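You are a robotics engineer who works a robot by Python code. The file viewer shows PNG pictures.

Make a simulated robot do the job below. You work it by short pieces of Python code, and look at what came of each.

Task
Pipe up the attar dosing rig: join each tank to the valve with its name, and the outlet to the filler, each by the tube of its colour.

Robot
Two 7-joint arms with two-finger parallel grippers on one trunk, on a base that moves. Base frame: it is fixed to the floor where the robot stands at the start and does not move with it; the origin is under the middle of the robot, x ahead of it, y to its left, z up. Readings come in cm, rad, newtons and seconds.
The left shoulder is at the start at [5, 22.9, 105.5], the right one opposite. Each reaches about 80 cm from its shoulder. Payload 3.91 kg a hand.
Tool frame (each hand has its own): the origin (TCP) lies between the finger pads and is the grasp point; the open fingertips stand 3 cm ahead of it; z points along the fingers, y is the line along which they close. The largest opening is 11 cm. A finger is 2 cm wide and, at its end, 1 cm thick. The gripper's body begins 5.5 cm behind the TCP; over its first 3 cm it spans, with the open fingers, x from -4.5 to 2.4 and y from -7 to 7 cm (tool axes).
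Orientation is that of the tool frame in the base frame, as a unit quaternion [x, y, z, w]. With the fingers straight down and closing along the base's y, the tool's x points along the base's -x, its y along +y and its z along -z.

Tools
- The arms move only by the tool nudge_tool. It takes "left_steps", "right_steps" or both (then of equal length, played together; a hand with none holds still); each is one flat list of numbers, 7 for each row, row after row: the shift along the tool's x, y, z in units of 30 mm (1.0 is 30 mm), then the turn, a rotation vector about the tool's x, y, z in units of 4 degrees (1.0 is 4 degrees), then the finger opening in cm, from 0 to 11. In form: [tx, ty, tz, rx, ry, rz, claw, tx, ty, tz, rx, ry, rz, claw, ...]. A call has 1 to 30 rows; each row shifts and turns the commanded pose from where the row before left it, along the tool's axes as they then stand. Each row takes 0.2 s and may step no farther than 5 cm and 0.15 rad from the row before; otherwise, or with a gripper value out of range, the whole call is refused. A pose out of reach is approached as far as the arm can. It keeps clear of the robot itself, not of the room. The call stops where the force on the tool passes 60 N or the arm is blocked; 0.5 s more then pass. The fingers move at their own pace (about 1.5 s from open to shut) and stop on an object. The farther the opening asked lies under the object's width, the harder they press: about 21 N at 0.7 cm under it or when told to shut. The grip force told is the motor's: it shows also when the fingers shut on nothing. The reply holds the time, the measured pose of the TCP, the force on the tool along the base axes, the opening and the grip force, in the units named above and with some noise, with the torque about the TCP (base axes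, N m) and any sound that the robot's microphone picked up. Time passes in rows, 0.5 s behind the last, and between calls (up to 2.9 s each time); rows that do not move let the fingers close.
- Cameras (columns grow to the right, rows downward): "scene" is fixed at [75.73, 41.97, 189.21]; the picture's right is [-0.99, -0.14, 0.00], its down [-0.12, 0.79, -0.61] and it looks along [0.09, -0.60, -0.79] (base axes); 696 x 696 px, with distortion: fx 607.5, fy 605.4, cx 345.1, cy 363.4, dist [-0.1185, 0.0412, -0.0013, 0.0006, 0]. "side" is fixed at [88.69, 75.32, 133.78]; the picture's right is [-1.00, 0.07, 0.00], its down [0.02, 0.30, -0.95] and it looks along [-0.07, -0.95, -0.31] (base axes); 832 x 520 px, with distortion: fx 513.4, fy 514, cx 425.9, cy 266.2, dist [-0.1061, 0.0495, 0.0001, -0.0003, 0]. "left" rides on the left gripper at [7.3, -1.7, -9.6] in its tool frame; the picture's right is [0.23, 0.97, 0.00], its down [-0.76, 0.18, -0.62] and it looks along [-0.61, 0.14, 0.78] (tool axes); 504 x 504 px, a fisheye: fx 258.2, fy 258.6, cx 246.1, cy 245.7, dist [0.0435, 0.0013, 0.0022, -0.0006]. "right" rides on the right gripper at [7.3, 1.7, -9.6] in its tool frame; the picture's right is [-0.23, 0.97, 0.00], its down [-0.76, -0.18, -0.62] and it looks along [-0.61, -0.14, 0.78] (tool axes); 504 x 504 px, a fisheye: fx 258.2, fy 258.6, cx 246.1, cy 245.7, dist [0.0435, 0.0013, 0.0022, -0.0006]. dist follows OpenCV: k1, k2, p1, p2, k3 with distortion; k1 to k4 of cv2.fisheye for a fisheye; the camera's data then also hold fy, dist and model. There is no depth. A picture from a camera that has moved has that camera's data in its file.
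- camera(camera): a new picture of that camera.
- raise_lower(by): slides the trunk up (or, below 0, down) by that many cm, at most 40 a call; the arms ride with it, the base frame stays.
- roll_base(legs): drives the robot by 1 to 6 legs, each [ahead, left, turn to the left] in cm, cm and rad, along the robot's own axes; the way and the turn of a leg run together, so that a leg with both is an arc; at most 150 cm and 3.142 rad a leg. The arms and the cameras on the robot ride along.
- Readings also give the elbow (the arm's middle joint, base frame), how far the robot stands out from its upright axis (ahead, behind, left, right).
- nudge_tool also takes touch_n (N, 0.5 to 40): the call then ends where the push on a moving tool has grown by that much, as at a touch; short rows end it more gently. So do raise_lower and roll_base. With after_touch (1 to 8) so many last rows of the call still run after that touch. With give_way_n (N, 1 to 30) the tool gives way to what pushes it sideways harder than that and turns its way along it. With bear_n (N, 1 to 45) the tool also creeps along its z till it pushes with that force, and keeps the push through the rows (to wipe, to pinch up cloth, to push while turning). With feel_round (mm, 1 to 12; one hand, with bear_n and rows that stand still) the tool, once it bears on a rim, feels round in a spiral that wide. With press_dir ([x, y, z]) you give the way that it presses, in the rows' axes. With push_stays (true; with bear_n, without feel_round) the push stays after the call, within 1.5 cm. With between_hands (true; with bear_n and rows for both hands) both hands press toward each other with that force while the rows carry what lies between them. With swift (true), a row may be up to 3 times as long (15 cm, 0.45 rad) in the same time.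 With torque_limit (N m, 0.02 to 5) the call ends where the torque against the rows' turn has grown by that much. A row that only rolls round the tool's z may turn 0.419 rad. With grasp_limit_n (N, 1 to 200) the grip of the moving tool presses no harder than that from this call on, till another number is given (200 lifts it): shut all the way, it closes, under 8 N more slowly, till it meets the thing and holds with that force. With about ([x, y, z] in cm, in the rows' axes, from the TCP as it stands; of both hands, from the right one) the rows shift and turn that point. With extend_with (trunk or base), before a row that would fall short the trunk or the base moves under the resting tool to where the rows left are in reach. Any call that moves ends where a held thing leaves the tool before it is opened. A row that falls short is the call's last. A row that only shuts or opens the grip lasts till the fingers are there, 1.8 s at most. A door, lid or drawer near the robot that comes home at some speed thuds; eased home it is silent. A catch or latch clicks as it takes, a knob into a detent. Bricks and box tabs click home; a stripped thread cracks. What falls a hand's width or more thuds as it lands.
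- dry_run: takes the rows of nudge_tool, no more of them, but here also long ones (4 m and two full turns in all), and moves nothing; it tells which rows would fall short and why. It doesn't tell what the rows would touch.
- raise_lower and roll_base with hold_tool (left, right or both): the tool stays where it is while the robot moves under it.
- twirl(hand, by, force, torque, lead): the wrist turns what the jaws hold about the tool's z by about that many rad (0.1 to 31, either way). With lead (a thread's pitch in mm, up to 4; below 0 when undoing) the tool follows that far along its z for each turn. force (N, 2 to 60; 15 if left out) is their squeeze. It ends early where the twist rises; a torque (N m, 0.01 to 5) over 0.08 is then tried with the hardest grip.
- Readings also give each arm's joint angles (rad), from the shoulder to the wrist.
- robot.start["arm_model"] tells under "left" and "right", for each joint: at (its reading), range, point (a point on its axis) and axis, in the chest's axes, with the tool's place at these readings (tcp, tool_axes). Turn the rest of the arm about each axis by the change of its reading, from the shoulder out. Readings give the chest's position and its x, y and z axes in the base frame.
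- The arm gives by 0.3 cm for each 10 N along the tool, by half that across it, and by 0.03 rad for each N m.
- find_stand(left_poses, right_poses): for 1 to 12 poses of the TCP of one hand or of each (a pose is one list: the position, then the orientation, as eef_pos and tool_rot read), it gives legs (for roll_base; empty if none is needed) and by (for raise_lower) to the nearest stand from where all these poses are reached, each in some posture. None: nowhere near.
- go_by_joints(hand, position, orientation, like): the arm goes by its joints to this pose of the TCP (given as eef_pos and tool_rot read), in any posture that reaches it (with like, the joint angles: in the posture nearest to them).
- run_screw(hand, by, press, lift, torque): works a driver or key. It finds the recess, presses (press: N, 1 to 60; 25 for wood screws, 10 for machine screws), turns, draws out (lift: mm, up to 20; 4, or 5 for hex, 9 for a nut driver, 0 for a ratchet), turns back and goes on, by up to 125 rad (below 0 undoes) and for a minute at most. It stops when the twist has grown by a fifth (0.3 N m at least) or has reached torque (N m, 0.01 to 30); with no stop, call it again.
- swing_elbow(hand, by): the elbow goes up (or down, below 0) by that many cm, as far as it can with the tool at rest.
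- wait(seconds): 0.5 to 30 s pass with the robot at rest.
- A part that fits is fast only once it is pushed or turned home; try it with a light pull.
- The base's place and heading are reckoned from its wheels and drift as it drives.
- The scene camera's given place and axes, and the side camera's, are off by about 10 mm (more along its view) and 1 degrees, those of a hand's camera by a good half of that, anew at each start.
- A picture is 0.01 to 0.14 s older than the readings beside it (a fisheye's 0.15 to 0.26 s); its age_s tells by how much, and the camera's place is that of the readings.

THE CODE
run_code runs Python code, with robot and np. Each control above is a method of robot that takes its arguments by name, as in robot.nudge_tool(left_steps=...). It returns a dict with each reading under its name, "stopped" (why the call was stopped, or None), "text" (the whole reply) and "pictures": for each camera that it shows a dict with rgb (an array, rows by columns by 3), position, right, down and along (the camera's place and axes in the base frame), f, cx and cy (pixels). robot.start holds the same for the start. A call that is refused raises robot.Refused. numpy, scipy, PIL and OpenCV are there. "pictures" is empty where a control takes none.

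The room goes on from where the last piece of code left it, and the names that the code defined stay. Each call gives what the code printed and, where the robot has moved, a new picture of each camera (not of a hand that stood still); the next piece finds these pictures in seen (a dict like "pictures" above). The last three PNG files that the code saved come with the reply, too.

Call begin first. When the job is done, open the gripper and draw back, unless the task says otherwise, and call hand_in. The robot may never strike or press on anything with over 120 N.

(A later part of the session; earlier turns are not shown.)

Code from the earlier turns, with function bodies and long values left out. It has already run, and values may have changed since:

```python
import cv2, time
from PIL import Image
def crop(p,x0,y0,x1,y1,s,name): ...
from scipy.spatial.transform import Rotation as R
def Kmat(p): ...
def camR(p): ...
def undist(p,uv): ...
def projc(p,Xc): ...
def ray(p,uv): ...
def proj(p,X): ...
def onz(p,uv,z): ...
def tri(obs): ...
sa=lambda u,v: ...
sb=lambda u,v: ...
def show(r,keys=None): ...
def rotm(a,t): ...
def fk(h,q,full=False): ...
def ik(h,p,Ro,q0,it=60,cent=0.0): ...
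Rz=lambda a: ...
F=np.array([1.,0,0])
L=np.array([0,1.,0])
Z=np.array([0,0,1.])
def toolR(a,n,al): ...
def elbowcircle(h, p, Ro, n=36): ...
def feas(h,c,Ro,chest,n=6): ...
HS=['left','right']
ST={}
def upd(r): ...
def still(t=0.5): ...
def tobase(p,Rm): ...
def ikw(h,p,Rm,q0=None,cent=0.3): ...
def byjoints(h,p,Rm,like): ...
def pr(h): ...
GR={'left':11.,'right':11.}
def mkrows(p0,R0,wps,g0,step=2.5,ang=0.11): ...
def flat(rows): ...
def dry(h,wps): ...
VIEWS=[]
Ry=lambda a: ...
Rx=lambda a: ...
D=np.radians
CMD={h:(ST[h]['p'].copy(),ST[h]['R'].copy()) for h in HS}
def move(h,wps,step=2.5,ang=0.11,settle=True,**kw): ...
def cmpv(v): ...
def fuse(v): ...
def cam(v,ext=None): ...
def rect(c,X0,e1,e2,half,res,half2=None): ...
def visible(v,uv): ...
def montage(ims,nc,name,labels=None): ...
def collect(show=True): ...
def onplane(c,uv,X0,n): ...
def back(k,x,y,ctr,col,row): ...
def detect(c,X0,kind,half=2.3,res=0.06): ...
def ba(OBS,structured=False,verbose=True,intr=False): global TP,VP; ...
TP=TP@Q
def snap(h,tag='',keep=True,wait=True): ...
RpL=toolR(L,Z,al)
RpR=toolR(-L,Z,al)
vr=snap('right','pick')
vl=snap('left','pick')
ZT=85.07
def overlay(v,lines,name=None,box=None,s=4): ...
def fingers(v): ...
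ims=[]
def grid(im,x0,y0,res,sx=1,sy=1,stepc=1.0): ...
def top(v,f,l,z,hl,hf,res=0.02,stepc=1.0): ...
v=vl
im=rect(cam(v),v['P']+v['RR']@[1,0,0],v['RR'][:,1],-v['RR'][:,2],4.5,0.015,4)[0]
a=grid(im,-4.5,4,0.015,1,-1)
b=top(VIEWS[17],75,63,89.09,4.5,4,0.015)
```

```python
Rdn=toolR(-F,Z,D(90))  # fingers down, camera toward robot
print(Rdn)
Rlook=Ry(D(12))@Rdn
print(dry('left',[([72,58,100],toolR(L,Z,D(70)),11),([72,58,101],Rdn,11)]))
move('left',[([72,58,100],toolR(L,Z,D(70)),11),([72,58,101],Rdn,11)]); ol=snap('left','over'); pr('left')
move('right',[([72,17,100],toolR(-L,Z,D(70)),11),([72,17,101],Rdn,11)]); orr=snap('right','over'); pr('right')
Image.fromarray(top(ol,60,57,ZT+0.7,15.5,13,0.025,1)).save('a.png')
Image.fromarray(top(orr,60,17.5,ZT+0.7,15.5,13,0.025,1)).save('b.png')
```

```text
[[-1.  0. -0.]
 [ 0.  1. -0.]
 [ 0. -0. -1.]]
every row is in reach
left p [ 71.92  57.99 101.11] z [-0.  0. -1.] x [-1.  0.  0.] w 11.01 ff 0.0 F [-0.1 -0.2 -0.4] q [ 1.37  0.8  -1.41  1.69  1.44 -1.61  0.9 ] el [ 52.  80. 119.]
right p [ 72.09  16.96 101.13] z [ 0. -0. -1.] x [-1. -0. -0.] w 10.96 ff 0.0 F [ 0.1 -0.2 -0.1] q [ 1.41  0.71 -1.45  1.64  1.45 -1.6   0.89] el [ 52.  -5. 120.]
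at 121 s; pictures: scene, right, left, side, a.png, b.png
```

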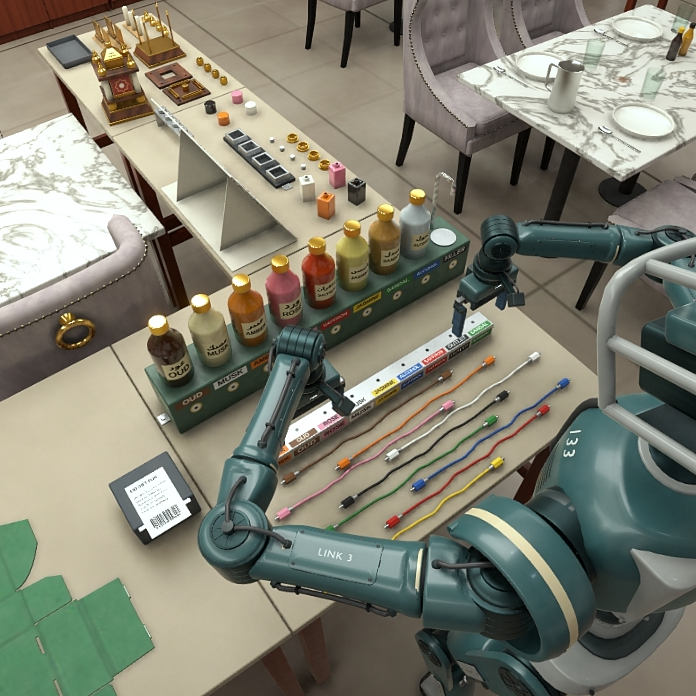

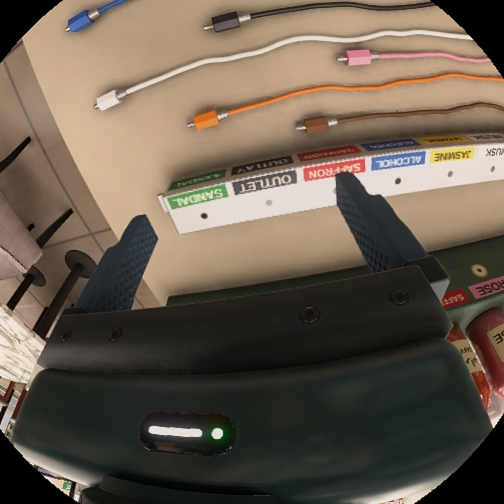

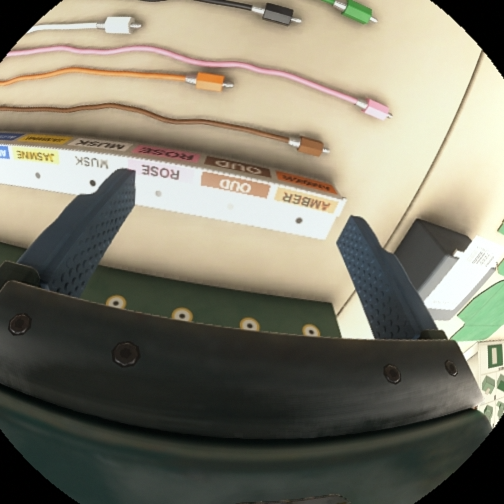

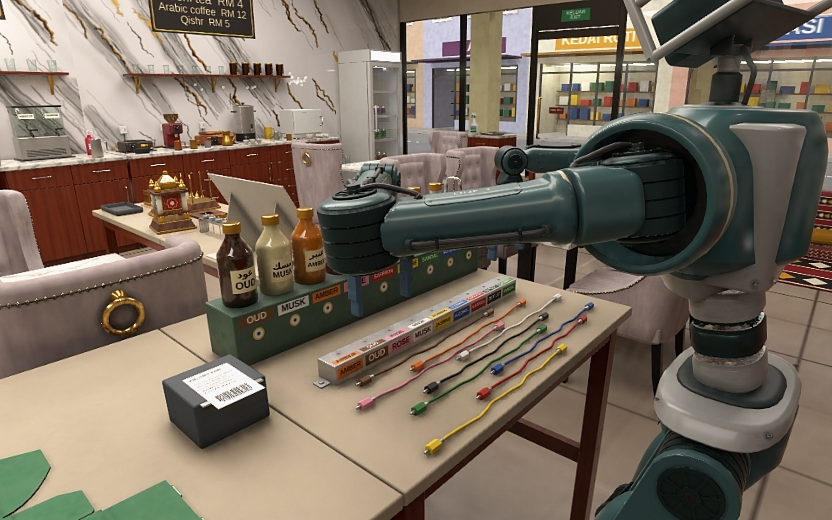

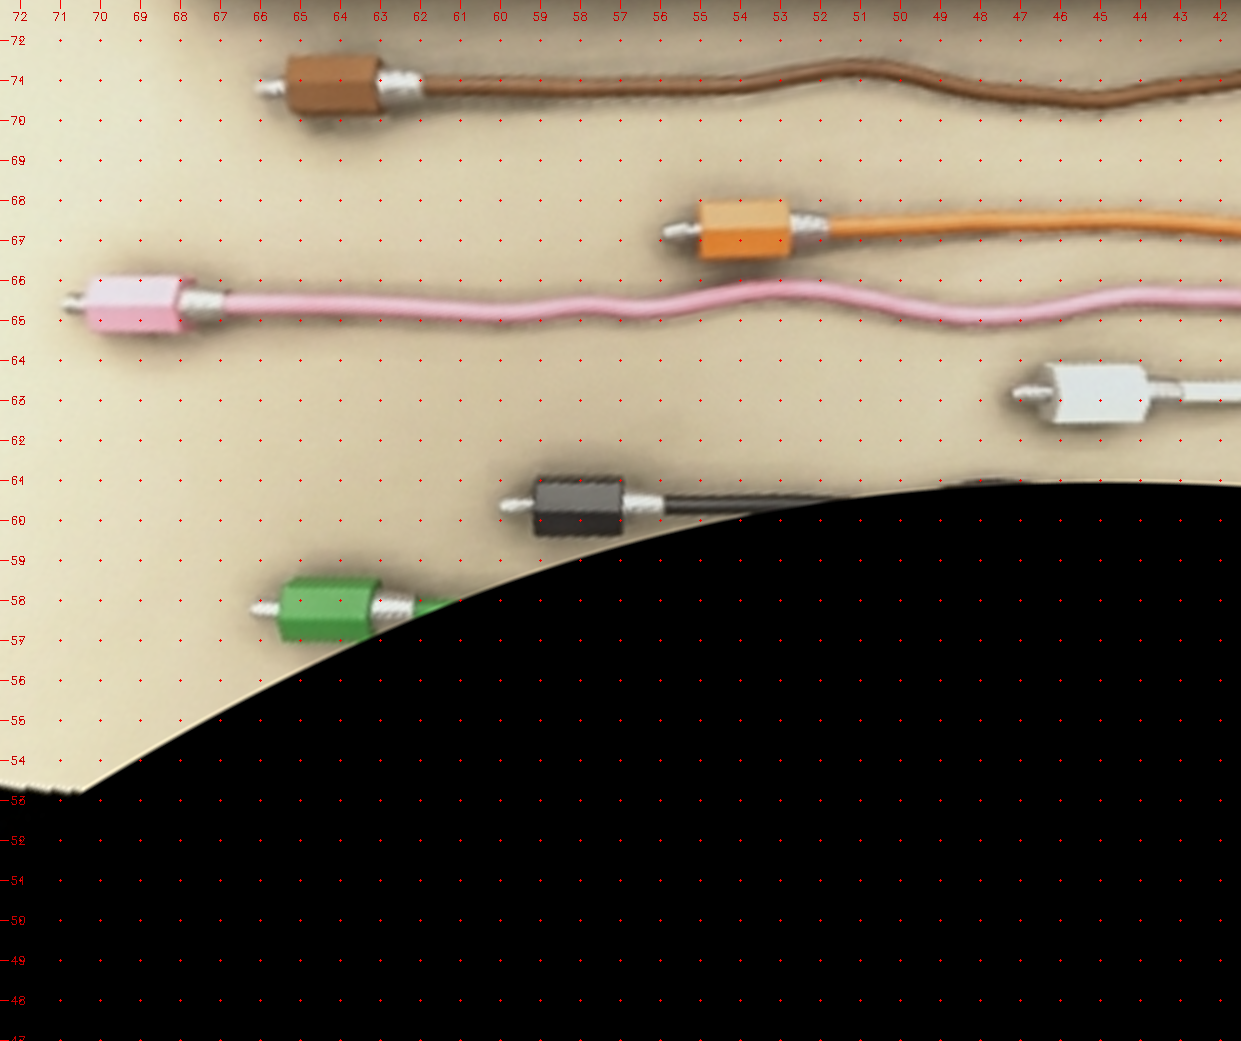

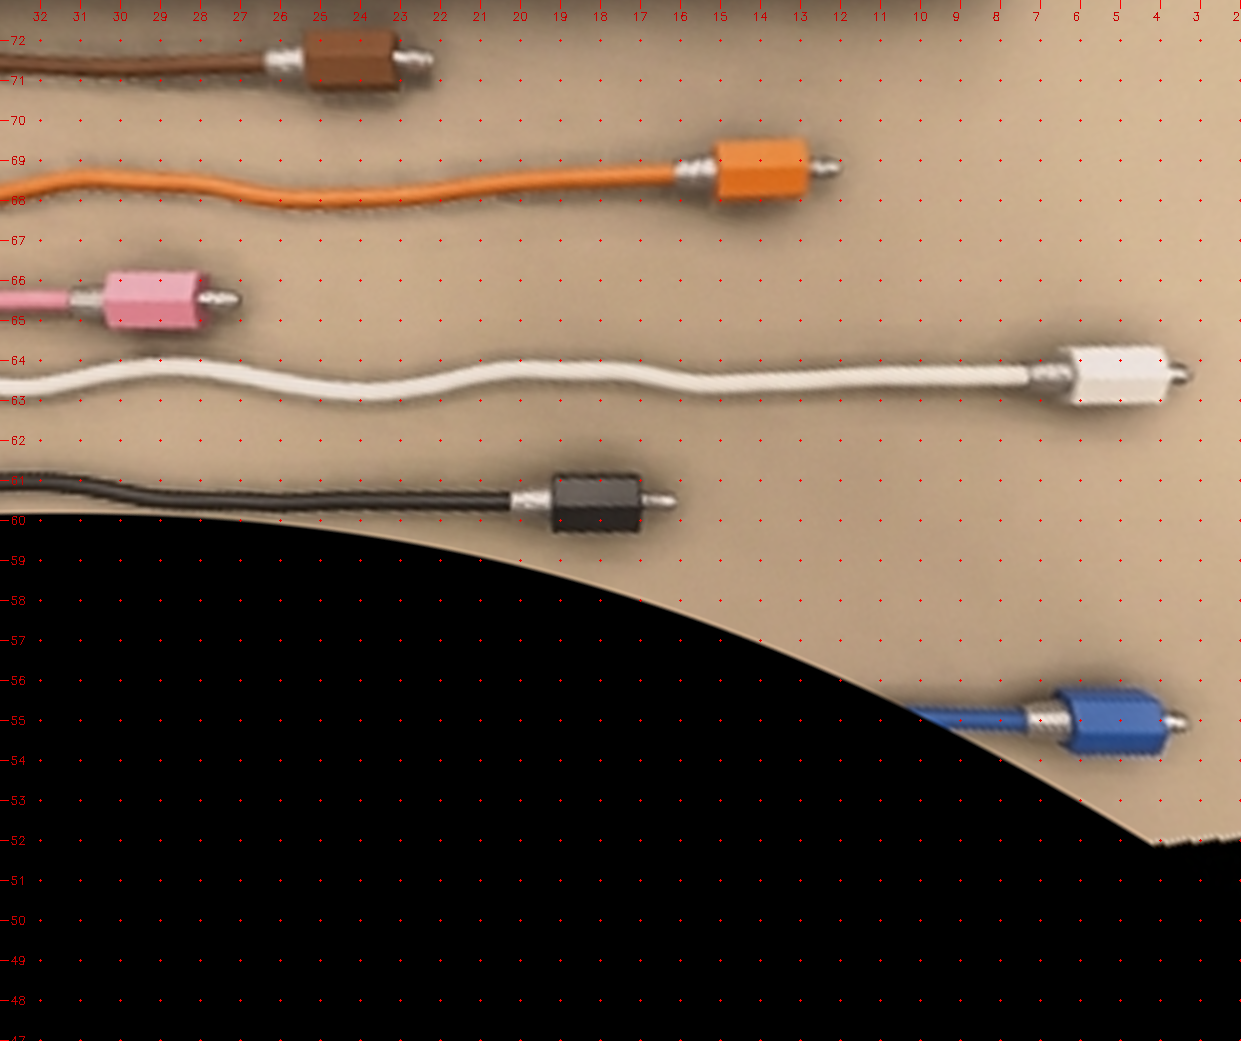

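```python
ZA=85.77
PL={'brown':((70.85,64.07),(71.52,24.18)),'orange':((67.3,53.92),(68.8,13.97)),'pink':((65.42,69.0),(65.53,29.05)),'white':((63.18,45.12),(63.63,5.2)),'black':((60.38,58.03),(60.48,18.07))}
GP={}   # per hand: plug centre c, axis a, normal n in tool frame
def setgrasp(h,alpha,aE=None):
    a_=D(alpha); Rm=toolR(F,Z,a_)
    if aE is None: aE=0.98-np.sin(a_)
    nE=-0.6+np.cos(a_)
    tcp=aE*F+nE*Z-3*Rm[:,2]
    GP[h]=dict(c=Rm.T@(-tcp),a=Rm.T@F,n=Rm.T@Z,alpha=alpha)
def frame(a,n):
    a=np.array(a,float); a/=np.linalg.norm(a); n=np.array(n,float); n=n-a*(n@a); n/=np.linalg.norm(n); return np.array([a,np.cross(n,a),n]).T
def tp(h,c,a,n,g=None):
    G=GP[h]; Rm=frame(a,n)@frame(G['a'],G['n']).T
    return (np.array(c,float)-Rm@G['c'],Rm,g)
def plugnow(h,src=None):
    p,Rm=src or CMD[h]; G=GP[h]; return p+Rm@G['c'],Rm@G['a'],Rm@G['n']
def mkrows2(W2,step=2.5,ang=0.11):
    hs=list(W2); n=len(W2[hs[0]]); rows={h:[] for h in hs}; cur={h:[CMD[h][0].copy(),CMD[h][1].copy(),GR[h]] for h in hs}; poses={h:[] for h in hs}
    for k in range(n):
        seg={};m=1
        for h in hs:
            wp=W2[h][k] or (cur[h][0],cur[h][1]); rv=R.from_matrix(cur[h][1].T@wp[1]).as_rotvec(); dp=np.array(wp[0],float)-cur[h][0]
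            if len(wp)>2 and wp[2] is not None: cur[h][2]=wp[2]
            seg[h]=(dp,rv); m=max(m,int(np.ceil(max(np.linalg.norm(dp)/step,np.linalg.norm(rv)/ang)-1e-9)))
        for h in hs:
            dp,rv=seg[h]; dR=R.from_rotvec(rv/m).as_matrix()
            for i in range(m):
                rows[h].append(list(cur[h][1].T@dp/m/3.0)+list(np.degrees(rv/m)/4.0)+[cur[h][2]]); cur[h][1]=cur[h][1]@dR; cur[h][0]=cur[h][0]+dp/m
                poses[h].append((cur[h][0].copy(),cur[h][1].copy()))
    return rows,poses
def dry2(step=4,ang=0.2,**W2):
    rows,poses=mkrows2(W2,step,ang); n=len(list(rows.values())[0])
    if n>30: return dry2(step*1.3,ang*1.3,**W2)
    return f'{n} rows: '+robot.dry_run(**{h+'_steps':flat(rows[h]) for h in rows})['text']
def go(left=None,right=None,step=2.5,ang=0.11,settle=True,**kw):
    W2={h:w for h,w in (('left',left),('right',right)) if w is not None}
    rows,poses=mkrows2(W2,step,ang); n=len(list(rows.values())[0]); r=None
    for i in range(0,n,30):
        r=robot.nudge_tool(**{h+'_steps':flat(rows[h][i:i+30]) for h in rows},**kw); upd(r); j=min(i+29,n-1)
        for h in rows: GR[h]=rows[h][j][6]; CMD[h]=poses[h][j]
        extra=[l for l in r['text'].split('\n') if not any(l.startswith(k) for k in ['clock','left_','right_','trunk travel','robot x','stands out','chest '])]
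        if extra: print('TEXT',extra)
        bad=r['stopped'] or any(np.linalg.norm(CMD[h][0]-ST[h]['p'])>1.0 for h in rows)
        if bad: break
    if settle: still()
    for h in rows:
        d=ST[h]['p']-CMD[h][0]; da=np.linalg.norm(R.from_matrix(ST[h]['R'].T@CMD[h][1]).as_rotvec())
        if r['stopped'] or np.linalg.norm(d)>0.8 or da>0.04:
            print('RESYNC',h,r['stopped'],d,da); CMD[h]=(ST[h]['p'].copy(),ST[h]['R'].copy())
    return r
setgrasp('left',50); setgrasp('right',55); print(GP)
cL=np.r_[PL['white'][0],ZA]; cR=np.r_[PL['white'][1],ZA]
wl=[([68,56,100],toolR(L,Z,D(70)),2.1),tp('left',cL+[0,0,4],L,Z),tp('left',cL,L,Z)]
wr=[([68,12,100],toolR(-L,Z,D(70)),2.4),tp('right',cR+[0,0,4],-L,Z),tp('right',cR,-L,Z)]
print(dry2(left=wl)); print(dry2(right=wr)); print(dry2(left=wl,right=wr))
```

```text
{'left': {'c': array([-0.191,  0.   ,  2.895]), 'a': array([0.766, 0.   , 0.643]), 'n': array([ 0.643,  0.   , -0.766]), 'alpha': 50}, 'right': {'c': array([-0.117,  0.   ,  2.886]), 'a': array([0.819, 0.   , 0.574]), 'n': array([ 0.574,  0.   , -0.819]), 'alpha': 55}}
14 rows: every row is in reach
13 rows: every row is in reach
14 rows: every row is in reach
at 121 s; pictures: scene, side
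```

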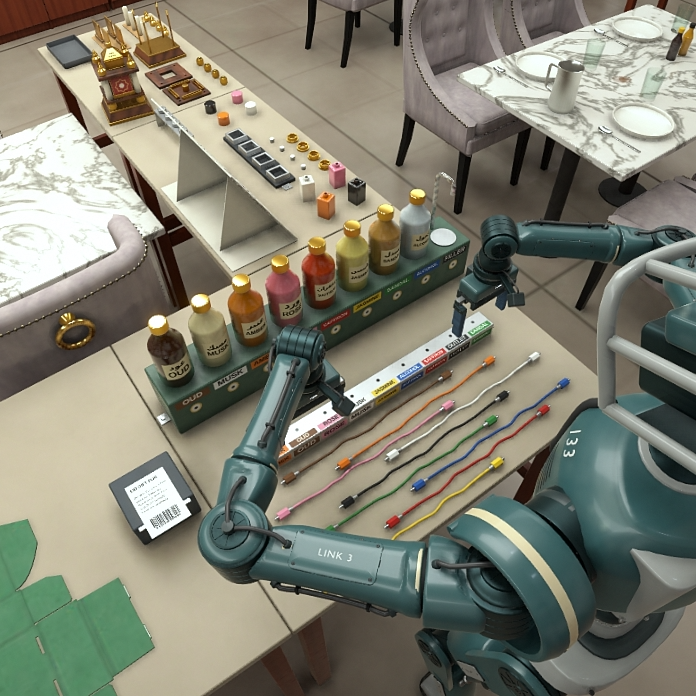

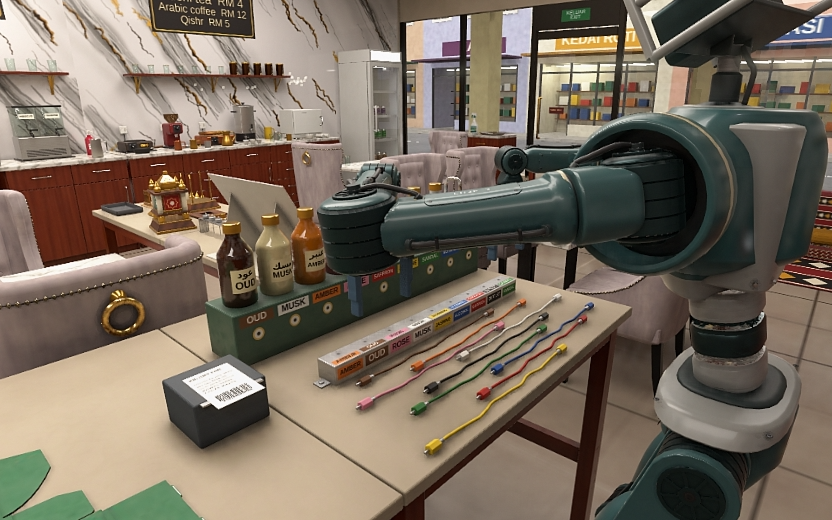

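```python
def sync(h,v=None,k=1.0):
    v=v or snap(h,keep=False)
    d=v['P']-CMD[h][0]; rv=R.from_matrix(v['RR']@CMD[h][1].T).as_rotvec()
    CMD[h]=(CMD[h][0]+k*d,R.from_rotvec(k*rv).as_matrix()@CMD[h][1]); return v,d,rv
def plugl(c,a,n,col=(255,0,255)):
    M=frame(a,n); hexp=np.array([[0,0.81*np.sin(t),0.81*np.cos(t)] for t in np.arange(7)*np.pi/3])
    out=[((hexp+[x,0,0])@M.T+c,col) for x in (-1.1,1.1)]
    out.append((np.array([[1.1,0,0],[1.98,0,0]])@M.T+c,(0,255,255)))
    out.append((np.array([[-1.1,0,0],[-2.15,0,0]])@M.T+c,(0,255,255)))
    return out
def around(v,X,rad=45,s=6,lines=()):
    u=proj(cam(v),X)[0]; x0=int(np.clip(u[0]-rad,0,504-2*rad)); y0=int(np.clip(u[1]-rad,0,504-2*rad))
    return overlay(v,lines,box=(x0,y0,x0+2*rad,y0+2*rad),s=s)
go(left=wl[:2],right=[wr[0],tp('right',cR+[0,-3,4],-L,Z)])
go(right=[wr[1]],step=1)
ims=[]
for h,c,a in (('left',cL,L),('right',cR,-L)):
    v,d,rv=sync(h); print(h,d,rv); pr(h); ims.append(around(v,c,lines=plugl(c,a,Z)))
montage(ims,2,'a.png')
```

```text
TEXT ["left joints allow a turn about the tool's z of: [2.793, -2.967]", "right joints allow a turn about the tool's z of: [3.665, -2.618]"]
TEXT ["right joints allow a turn about the tool's z of: [3.491, -2.618]"]
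left [-0.02  -0.168  0.181] [ 0.003  0.001 -0.004]
left p [63.18 43.22 92.26] z [ 0.    0.65 -0.76] x [0.   0.76 0.65] w 2.05 ff 0.0 F [-0.1  0.3 -0.3] q [ 1.49  0.01 -2.01  1.47  1.49 -1.82 -0.06] el [ 60.  58. 120.]
right [-0.003 -0.03   0.158] [-0.004 -0.002  0.006]
right p [63.61  6.74 92.31] z [ 0.01 -0.58 -0.82] x [ 0.   -0.82  0.58] w 2.47 ff 0.0 F [ 0.1  0.1 -0.2] q [ 1.38  0.79 -1.84  1.88  1.05 -1.79 -0.43] el [ 50.  -7. 118.]
at 129 s; pictures: scene, right, left, side, a.png
```

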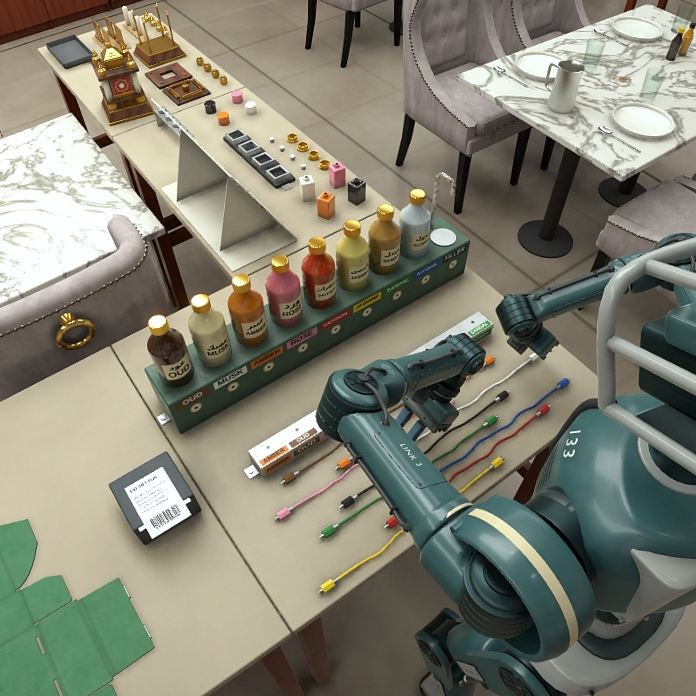

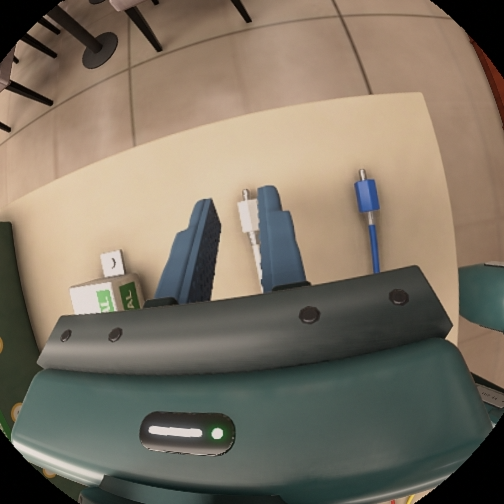

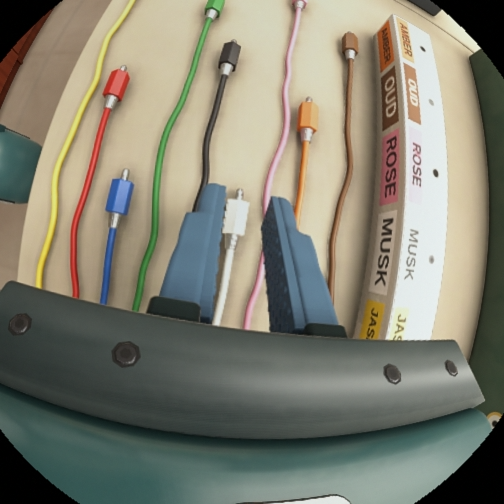

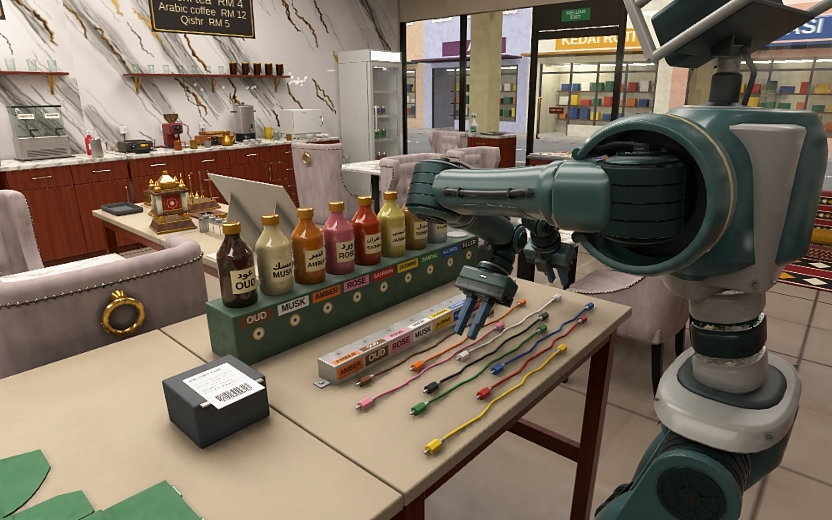

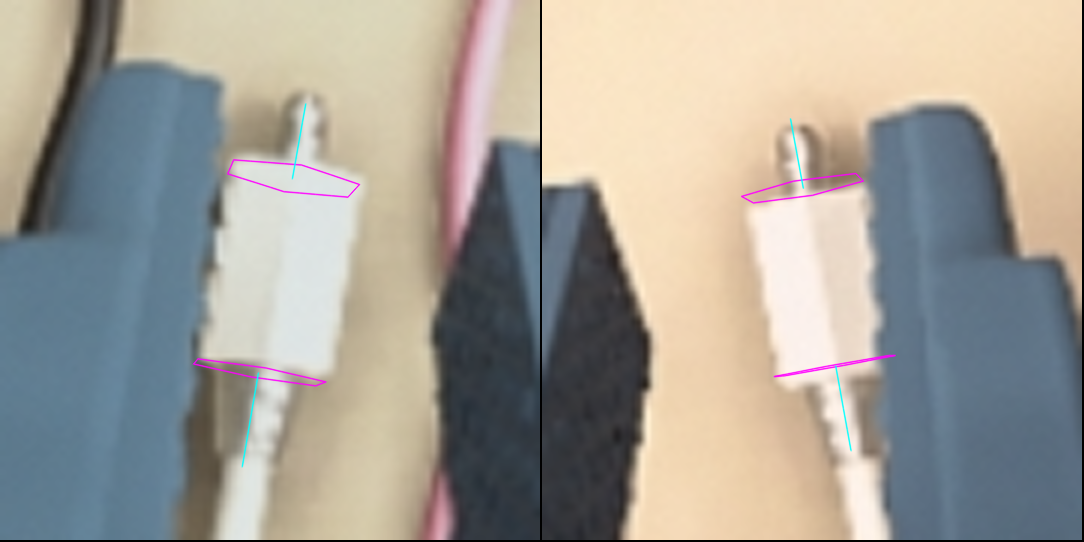

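```python
_go=go
import builtins
def go(*a,**k):
    op=builtins.print
    def p2(*x,**y):
        if x and x[0]=='TEXT':
            e=[t for t in x[1] if 'joints allow' not in t]
            if e: op('TEXT',e)
        else: op(*x,**y)
    globals()['print']=p2
    try: return _go(*a,**k)
    finally: del globals()['print']
cL=cL+[0,0.1,0]; cR=cR+[0,0.12,0]
go(left=[tp('left',cL+[0,0,0.8],L,Z)],right=[tp('right',cR+[0,0,0.8],-L,Z)],step=0.8)
for h in HS: v,d,rv=sync(h); print(h,d,rv,ST[h]['f'])
go(left=[tp('left',cL,L,Z)],right=[tp('right',cR,-L,Z)],step=0.2)
ims=[]
for h,c,a in (('left',cL,L),('right',cR,-L)):
    v=snap(h,keep=False); print(h,v['P']-CMD[h][0],ST[h]['f']); ims.append(around(v,c,lines=plugl(c,a,Z)))
def grip(**g):
    r=go(**{h:[(CMD[h][0],CMD[h][1],w)] for h,w in g.items()}); return r
if max(np.abs(ST[h]['f']).max() for h in HS)<4:
    grip(left=0,right=0)
    for h,c,a in (('left',cL,L),('right',cR,-L)):
        v=snap(h,keep=False); pr(h); ims.append(around(v,c,lines=plugl(c,a,Z)))
montage(ims,2,'a.png')
```

```text
left [-0.05   0.114 -0.014] [ 0.003  0.001 -0.004] [-0.296  0.157  0.23 ]
right [ 0.053 -0.136 -0.011] [ 0.     0.006 -0.003] [0.566 0.025 0.05 ]
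left [-0.057 -0.003 -0.149] [ 0.162 -0.036 -0.22 ]
right [ 0.074  0.013 -0.016] [-0.148  0.065  0.25 ]
left p [63.03 43.45 88.01] z [ 0.    0.64 -0.77] x [-0.01  0.77  0.64] w 1.46 ff 21.0 F [-0.3  0.2 -0.2] q [ 1.4  -0.01 -2.06  1.39  1.42 -1.76 -0.07] el [ 59.  57. 117.]
right p [63.64  6.83 88.13] z [ 0.   -0.57 -0.82] x [-0.01 -0.82  0.57] w 1.47 ff 20.7 F [ 0.   0.2 -0.1] q [ 1.3   0.74 -1.88  1.79  0.99 -1.71 -0.4 ] el [ 50.  -6. 116.]
at 137 s; pictures: scene, right, left, side, a.png
```

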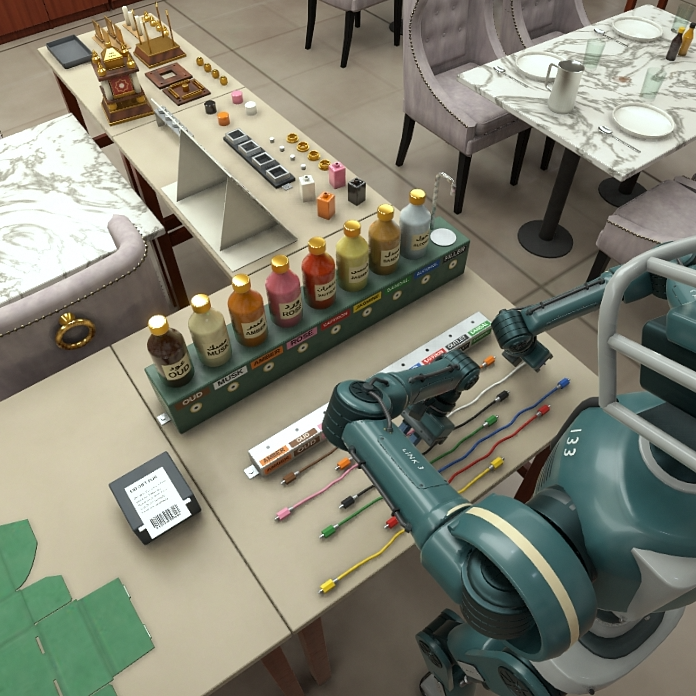

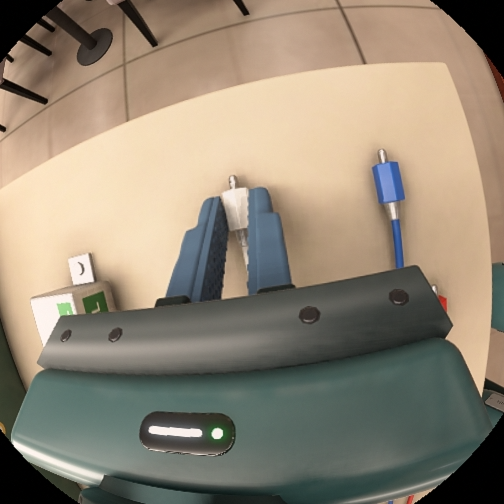

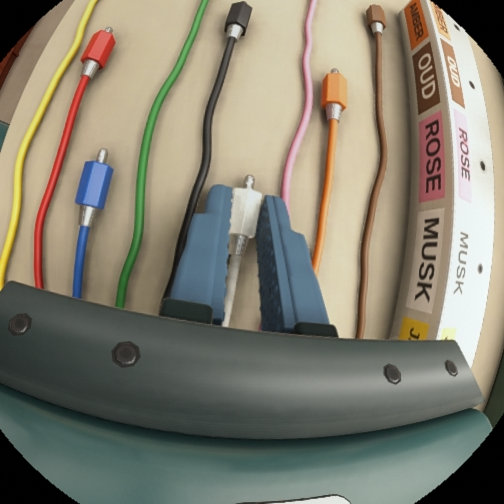

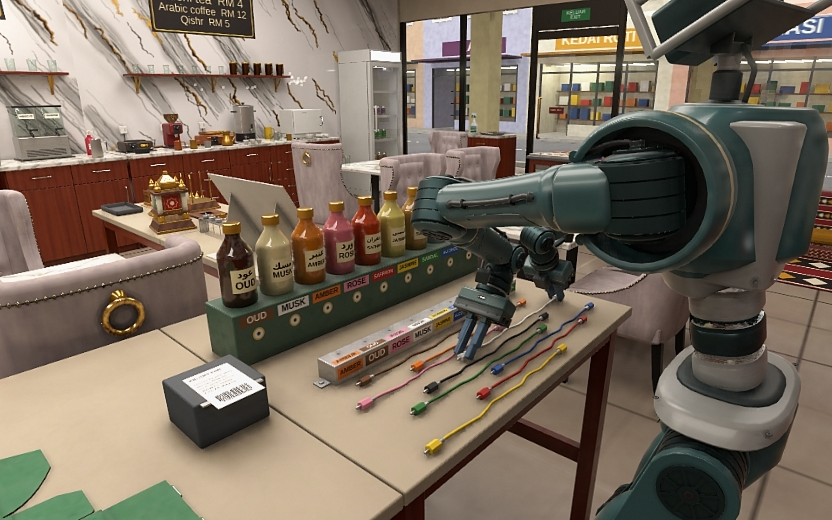

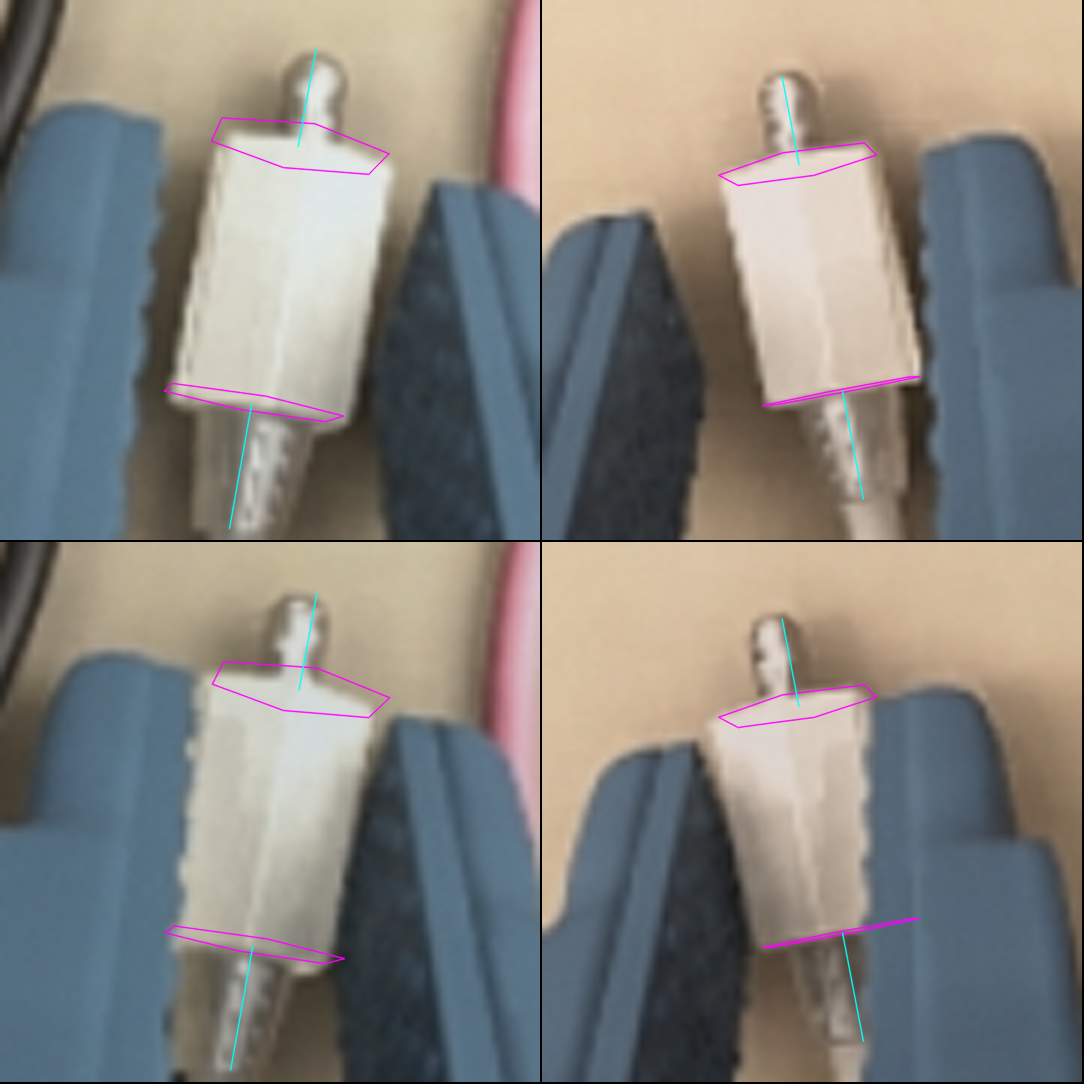

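```python
def record(h,c,a,n=Z):
    v=snap(h,keep=False); G=GP[h]
    G['c']=v['RR'].T@(np.array(c)-v['P']); G['c'][1]=0
    for k,u in (('a',a),('n',n)):
        t=v['RR'].T@u; t[1]=0; G[k]=t/np.linalg.norm(t)
    print(h,'grasp',G['c'],G['a']); return v
record('left',cL-[0,0.05,0],L); record('right',cR,-L)
from scipy.spatial.transform import Slerp
def mix(A,B,t):
    return Slerp([0,1],R.from_matrix([A,B]))(t).as_matrix()
def tpF(h,c,M,g=None): return tp(h,c,M[:,0],M[:,2],g)
MT=frame(F,Z); MV=frame(-Z,-F); ML=frame(L,Z); MR=frame(-L,Z)
wl=[tpF('left',cL+[0,-0.3,3],ML),tpF('left',cL+[2,-1.5,8],mix(ML,MT,0.3)),tpF('left',cL+[5,-3,13],mix(ML,MT,0.6))]
wr=[tpF('right',cR+[0,0.3,3],MR),tpF('right',cR+[1,1.5,8],mix(MR,MV,0.3)),tpF('right',cR+[2,4,13],mix(MR,MV,0.6))]
print(dry2(left=wl,right=wr))
go(left=wl,right=wr,step=1.2,ang=0.08); pr('left'); pr('right')
```

```text
left grasp [-0.166  0.     2.807] [0.767 0.    0.641]
right grasp [-0.092  0.     2.883] [0.82  0.    0.572]
9 rows: every row is in reach
left p [ 66.87  41.16 101.02] z [ 0.52  0.38 -0.77] x [0.62 0.45 0.64] w 1.46 ff 21.0 F [-0.   0.1 -0.2] q [ 1.76  0.11 -2.04  1.87  1.16 -1.62 -0.67] el [ 59.  61. 129.]
right p [ 64.11   9.43 101.39] z [ 0.47 -0.04 -0.88] x [-0.7  -0.63 -0.34] w 1.47 ff 21.4 F [-0.1 -0.3 -0.1] q [ 1.28  1.23 -1.5   2.3   0.91 -1.3   0.47] el [ 39. -15. 121.]
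at 143 s; pictures: scene, right, left, side
```

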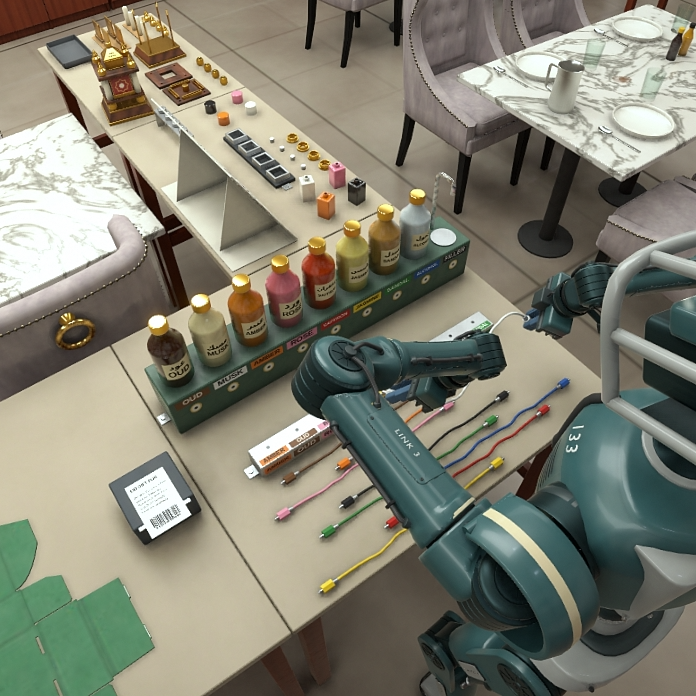

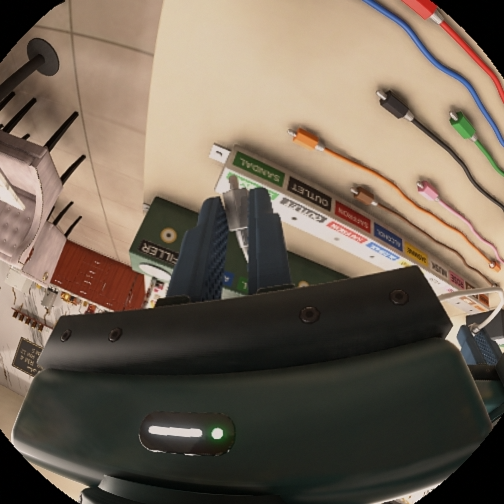

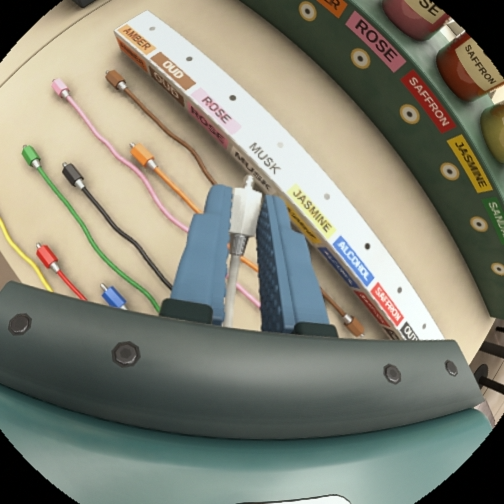

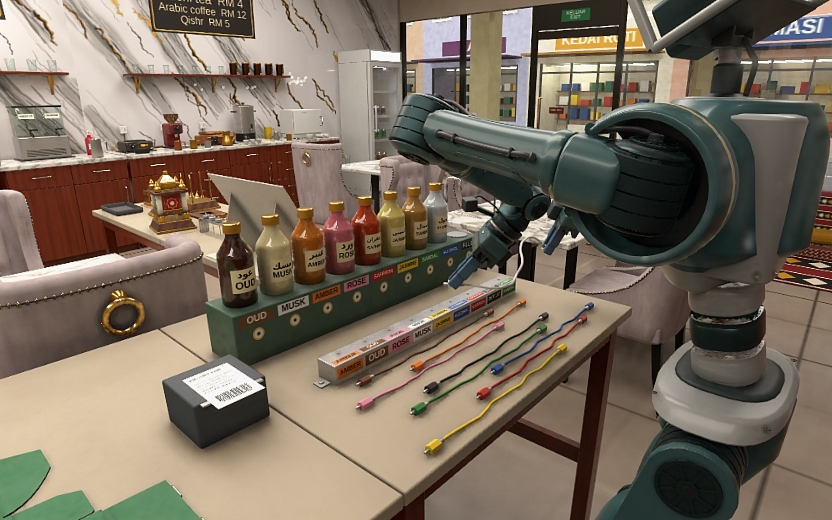

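```python
wl=[tpF('left',[72,46,101],mix(ML,MT,0.8)),tpF('left',[76,52,101],MT),tpF('left',[82,63.3,99],MT)]
wr=[tpF('right',[68,17,100],mix(MR,MV,0.8)),tpF('right',[71,26,100],MV),tpF('right',[75,39,100],MV)]
print(dry2(left=wl,right=wr))
go(left=wl,right=wr,step=1.5,ang=0.08); pr('left'); pr('right')
def fixedcrop(name='c.png'):
    a=robot.camera(camera='scene')['pictures']['scene']['rgb'][230:560,140:560]
    b=robot.camera(camera='side')['pictures']['side']['rgb'][170:440,200:620]
    a=cv2.resize(a,None,fx=2,fy=2,interpolation=cv2.INTER_CUBIC); b=cv2.resize(b,None,fx=2,fy=2,interpolation=cv2.INTER_CUBIC)
    Image.fromarray(np.r_[a,b]).save(name)
fixedcrop()
```

```text
10 rows: every row is in reach
left p [ 80.22  63.36 100.95] z [ 0.64  0.01 -0.77] x [0.77 0.01 0.64] w 1.46 ff 21.1 F [ 0.2 -0.1 -0.4] q [ 1.85  0.92 -2.19  1.83  0.89 -0.82 -1.82] el [ 49.  83. 128.]
right p [ 72.43  38.94 101.85] z [ 0.82  0.   -0.57] x [-0.57  0.   -0.82] w 1.47 ff 20.6 F [ 0.1 -0.  -0.6] q [ 1.11  0.21 -1.48  1.85  0.16 -1.64  1.48] el [ 55.   9. 110.]
at 148 s; pictures: scene, right, left, side, c.png
```

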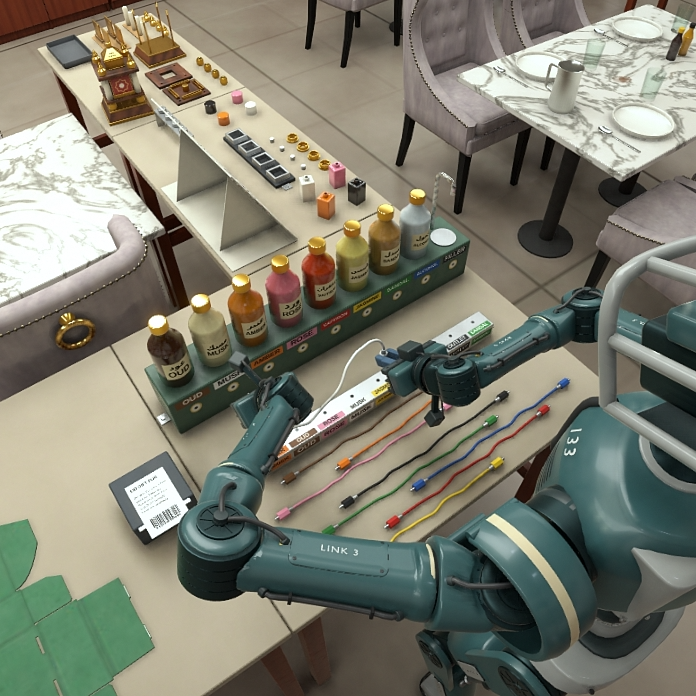

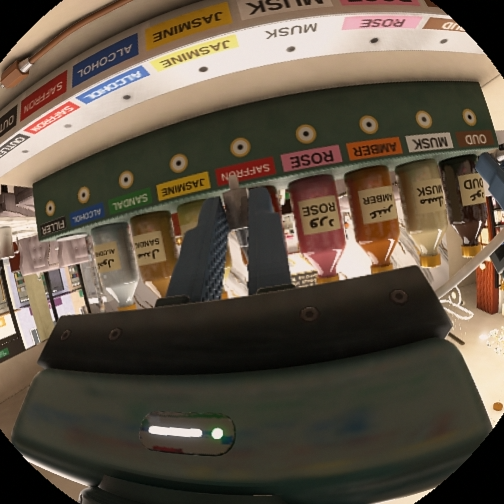

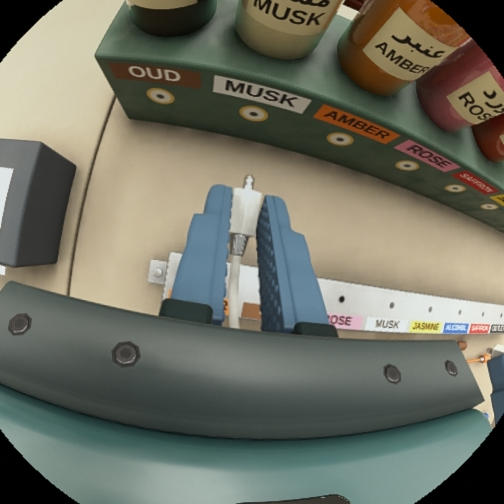

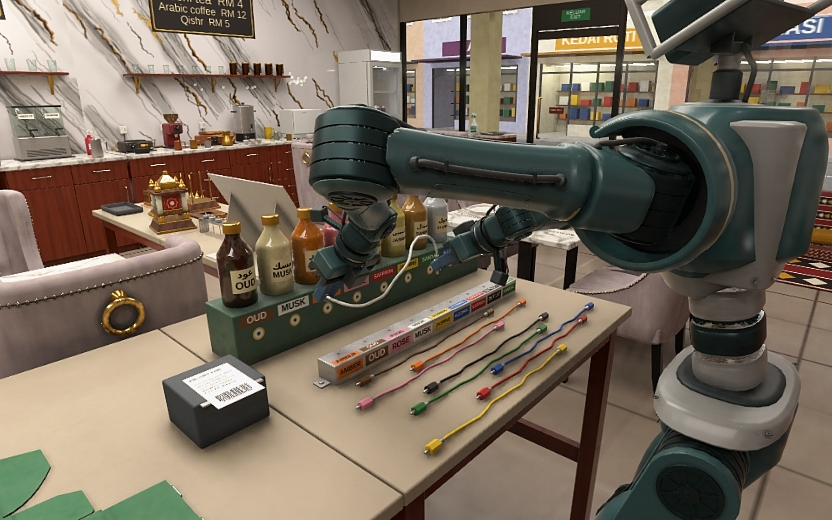

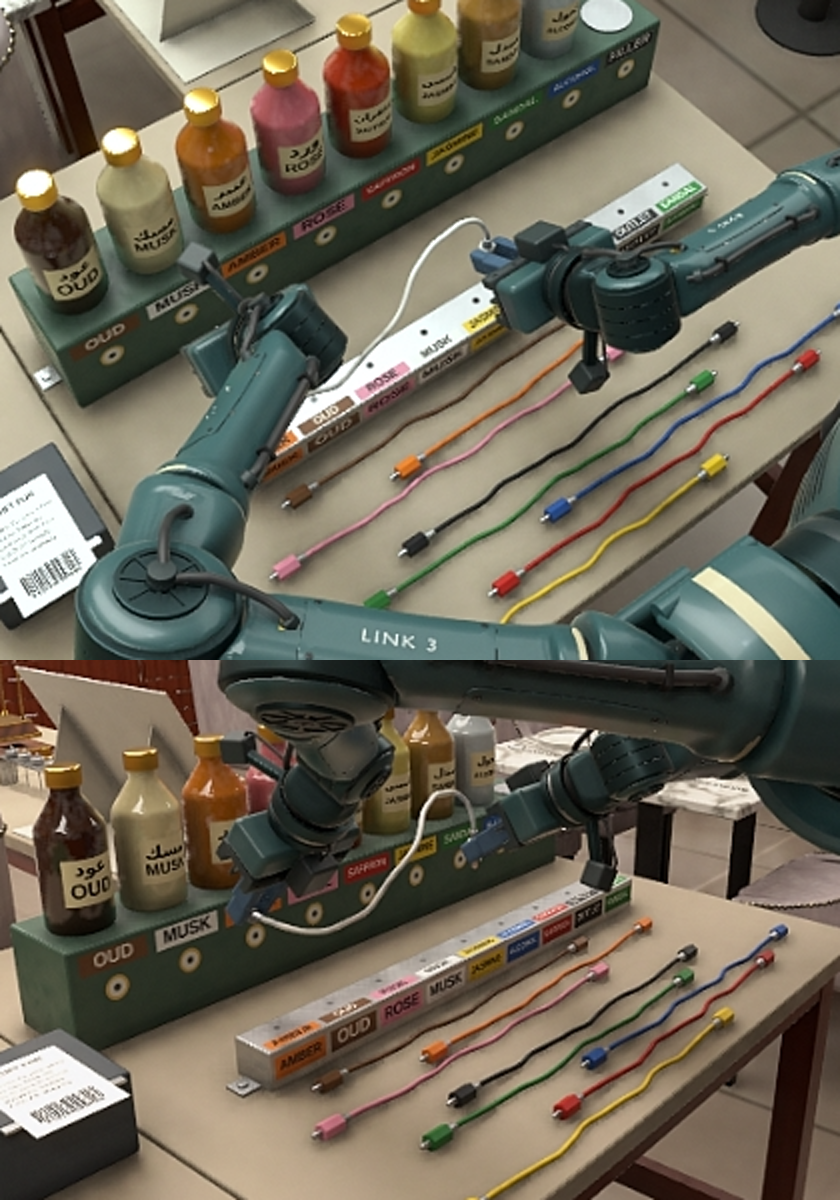

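```python
def inhand(h,extra=(),rad=45,s=6,v=None):
    v=v or snap(h,keep=False); c,a,n=plugnow(h,(v['P'],v['RR']))
    return around(v,c+a*0.8,rad,s,lines=plugl(c,a,n)+list(extra))
def ring(X,e1,e2,r_=0.33,col=(0,255,0)):
    t=np.linspace(0,2*np.pi,13); return (np.array(X)+r_*(np.cos(t)[:,None]*e1+np.sin(t)[:,None]*e2),col)
T=TP[1]
go(left=[tpF('left',T+[-6,0,2],MT),tpF('left',T+[-3.5,0,0],MT)],right=[tpF('right',[77,41,99],MV),tpF('right',[78,42,98],MV)],step=1.0)
v,d,rv=sync('left'); print(d,rv); pr('left'); pr('right')
montage([inhand('left',[ring(T,L,Z)]),inhand('right')],2,'a.png'); fixedcrop()
```

```text
[-0.257  0.135 -0.291] [0.001 0.003 0.009]
left p [86.68 63.38 93.03] z [ 0.64  0.01 -0.77] x [0.77 0.01 0.64] w 1.46 ff 21.1 F [ 0.4  0.2 -0.1] q [ 1.61  0.71 -2.17  1.44  0.87 -0.61 -1.83] el [ 54.  78. 123.]
right p [75.66 42.06 99.62] z [ 0.82  0.   -0.57] x [-0.57  0.   -0.82] w 1.47 ff 20.3 F [-0.1 -0.3 -0.3] q [ 1.1   0.1  -1.48  1.64  0.14 -1.52  1.46] el [ 55.  13. 109.]
at 153 s; pictures: scene, right, left, side, a.png, c.png
```

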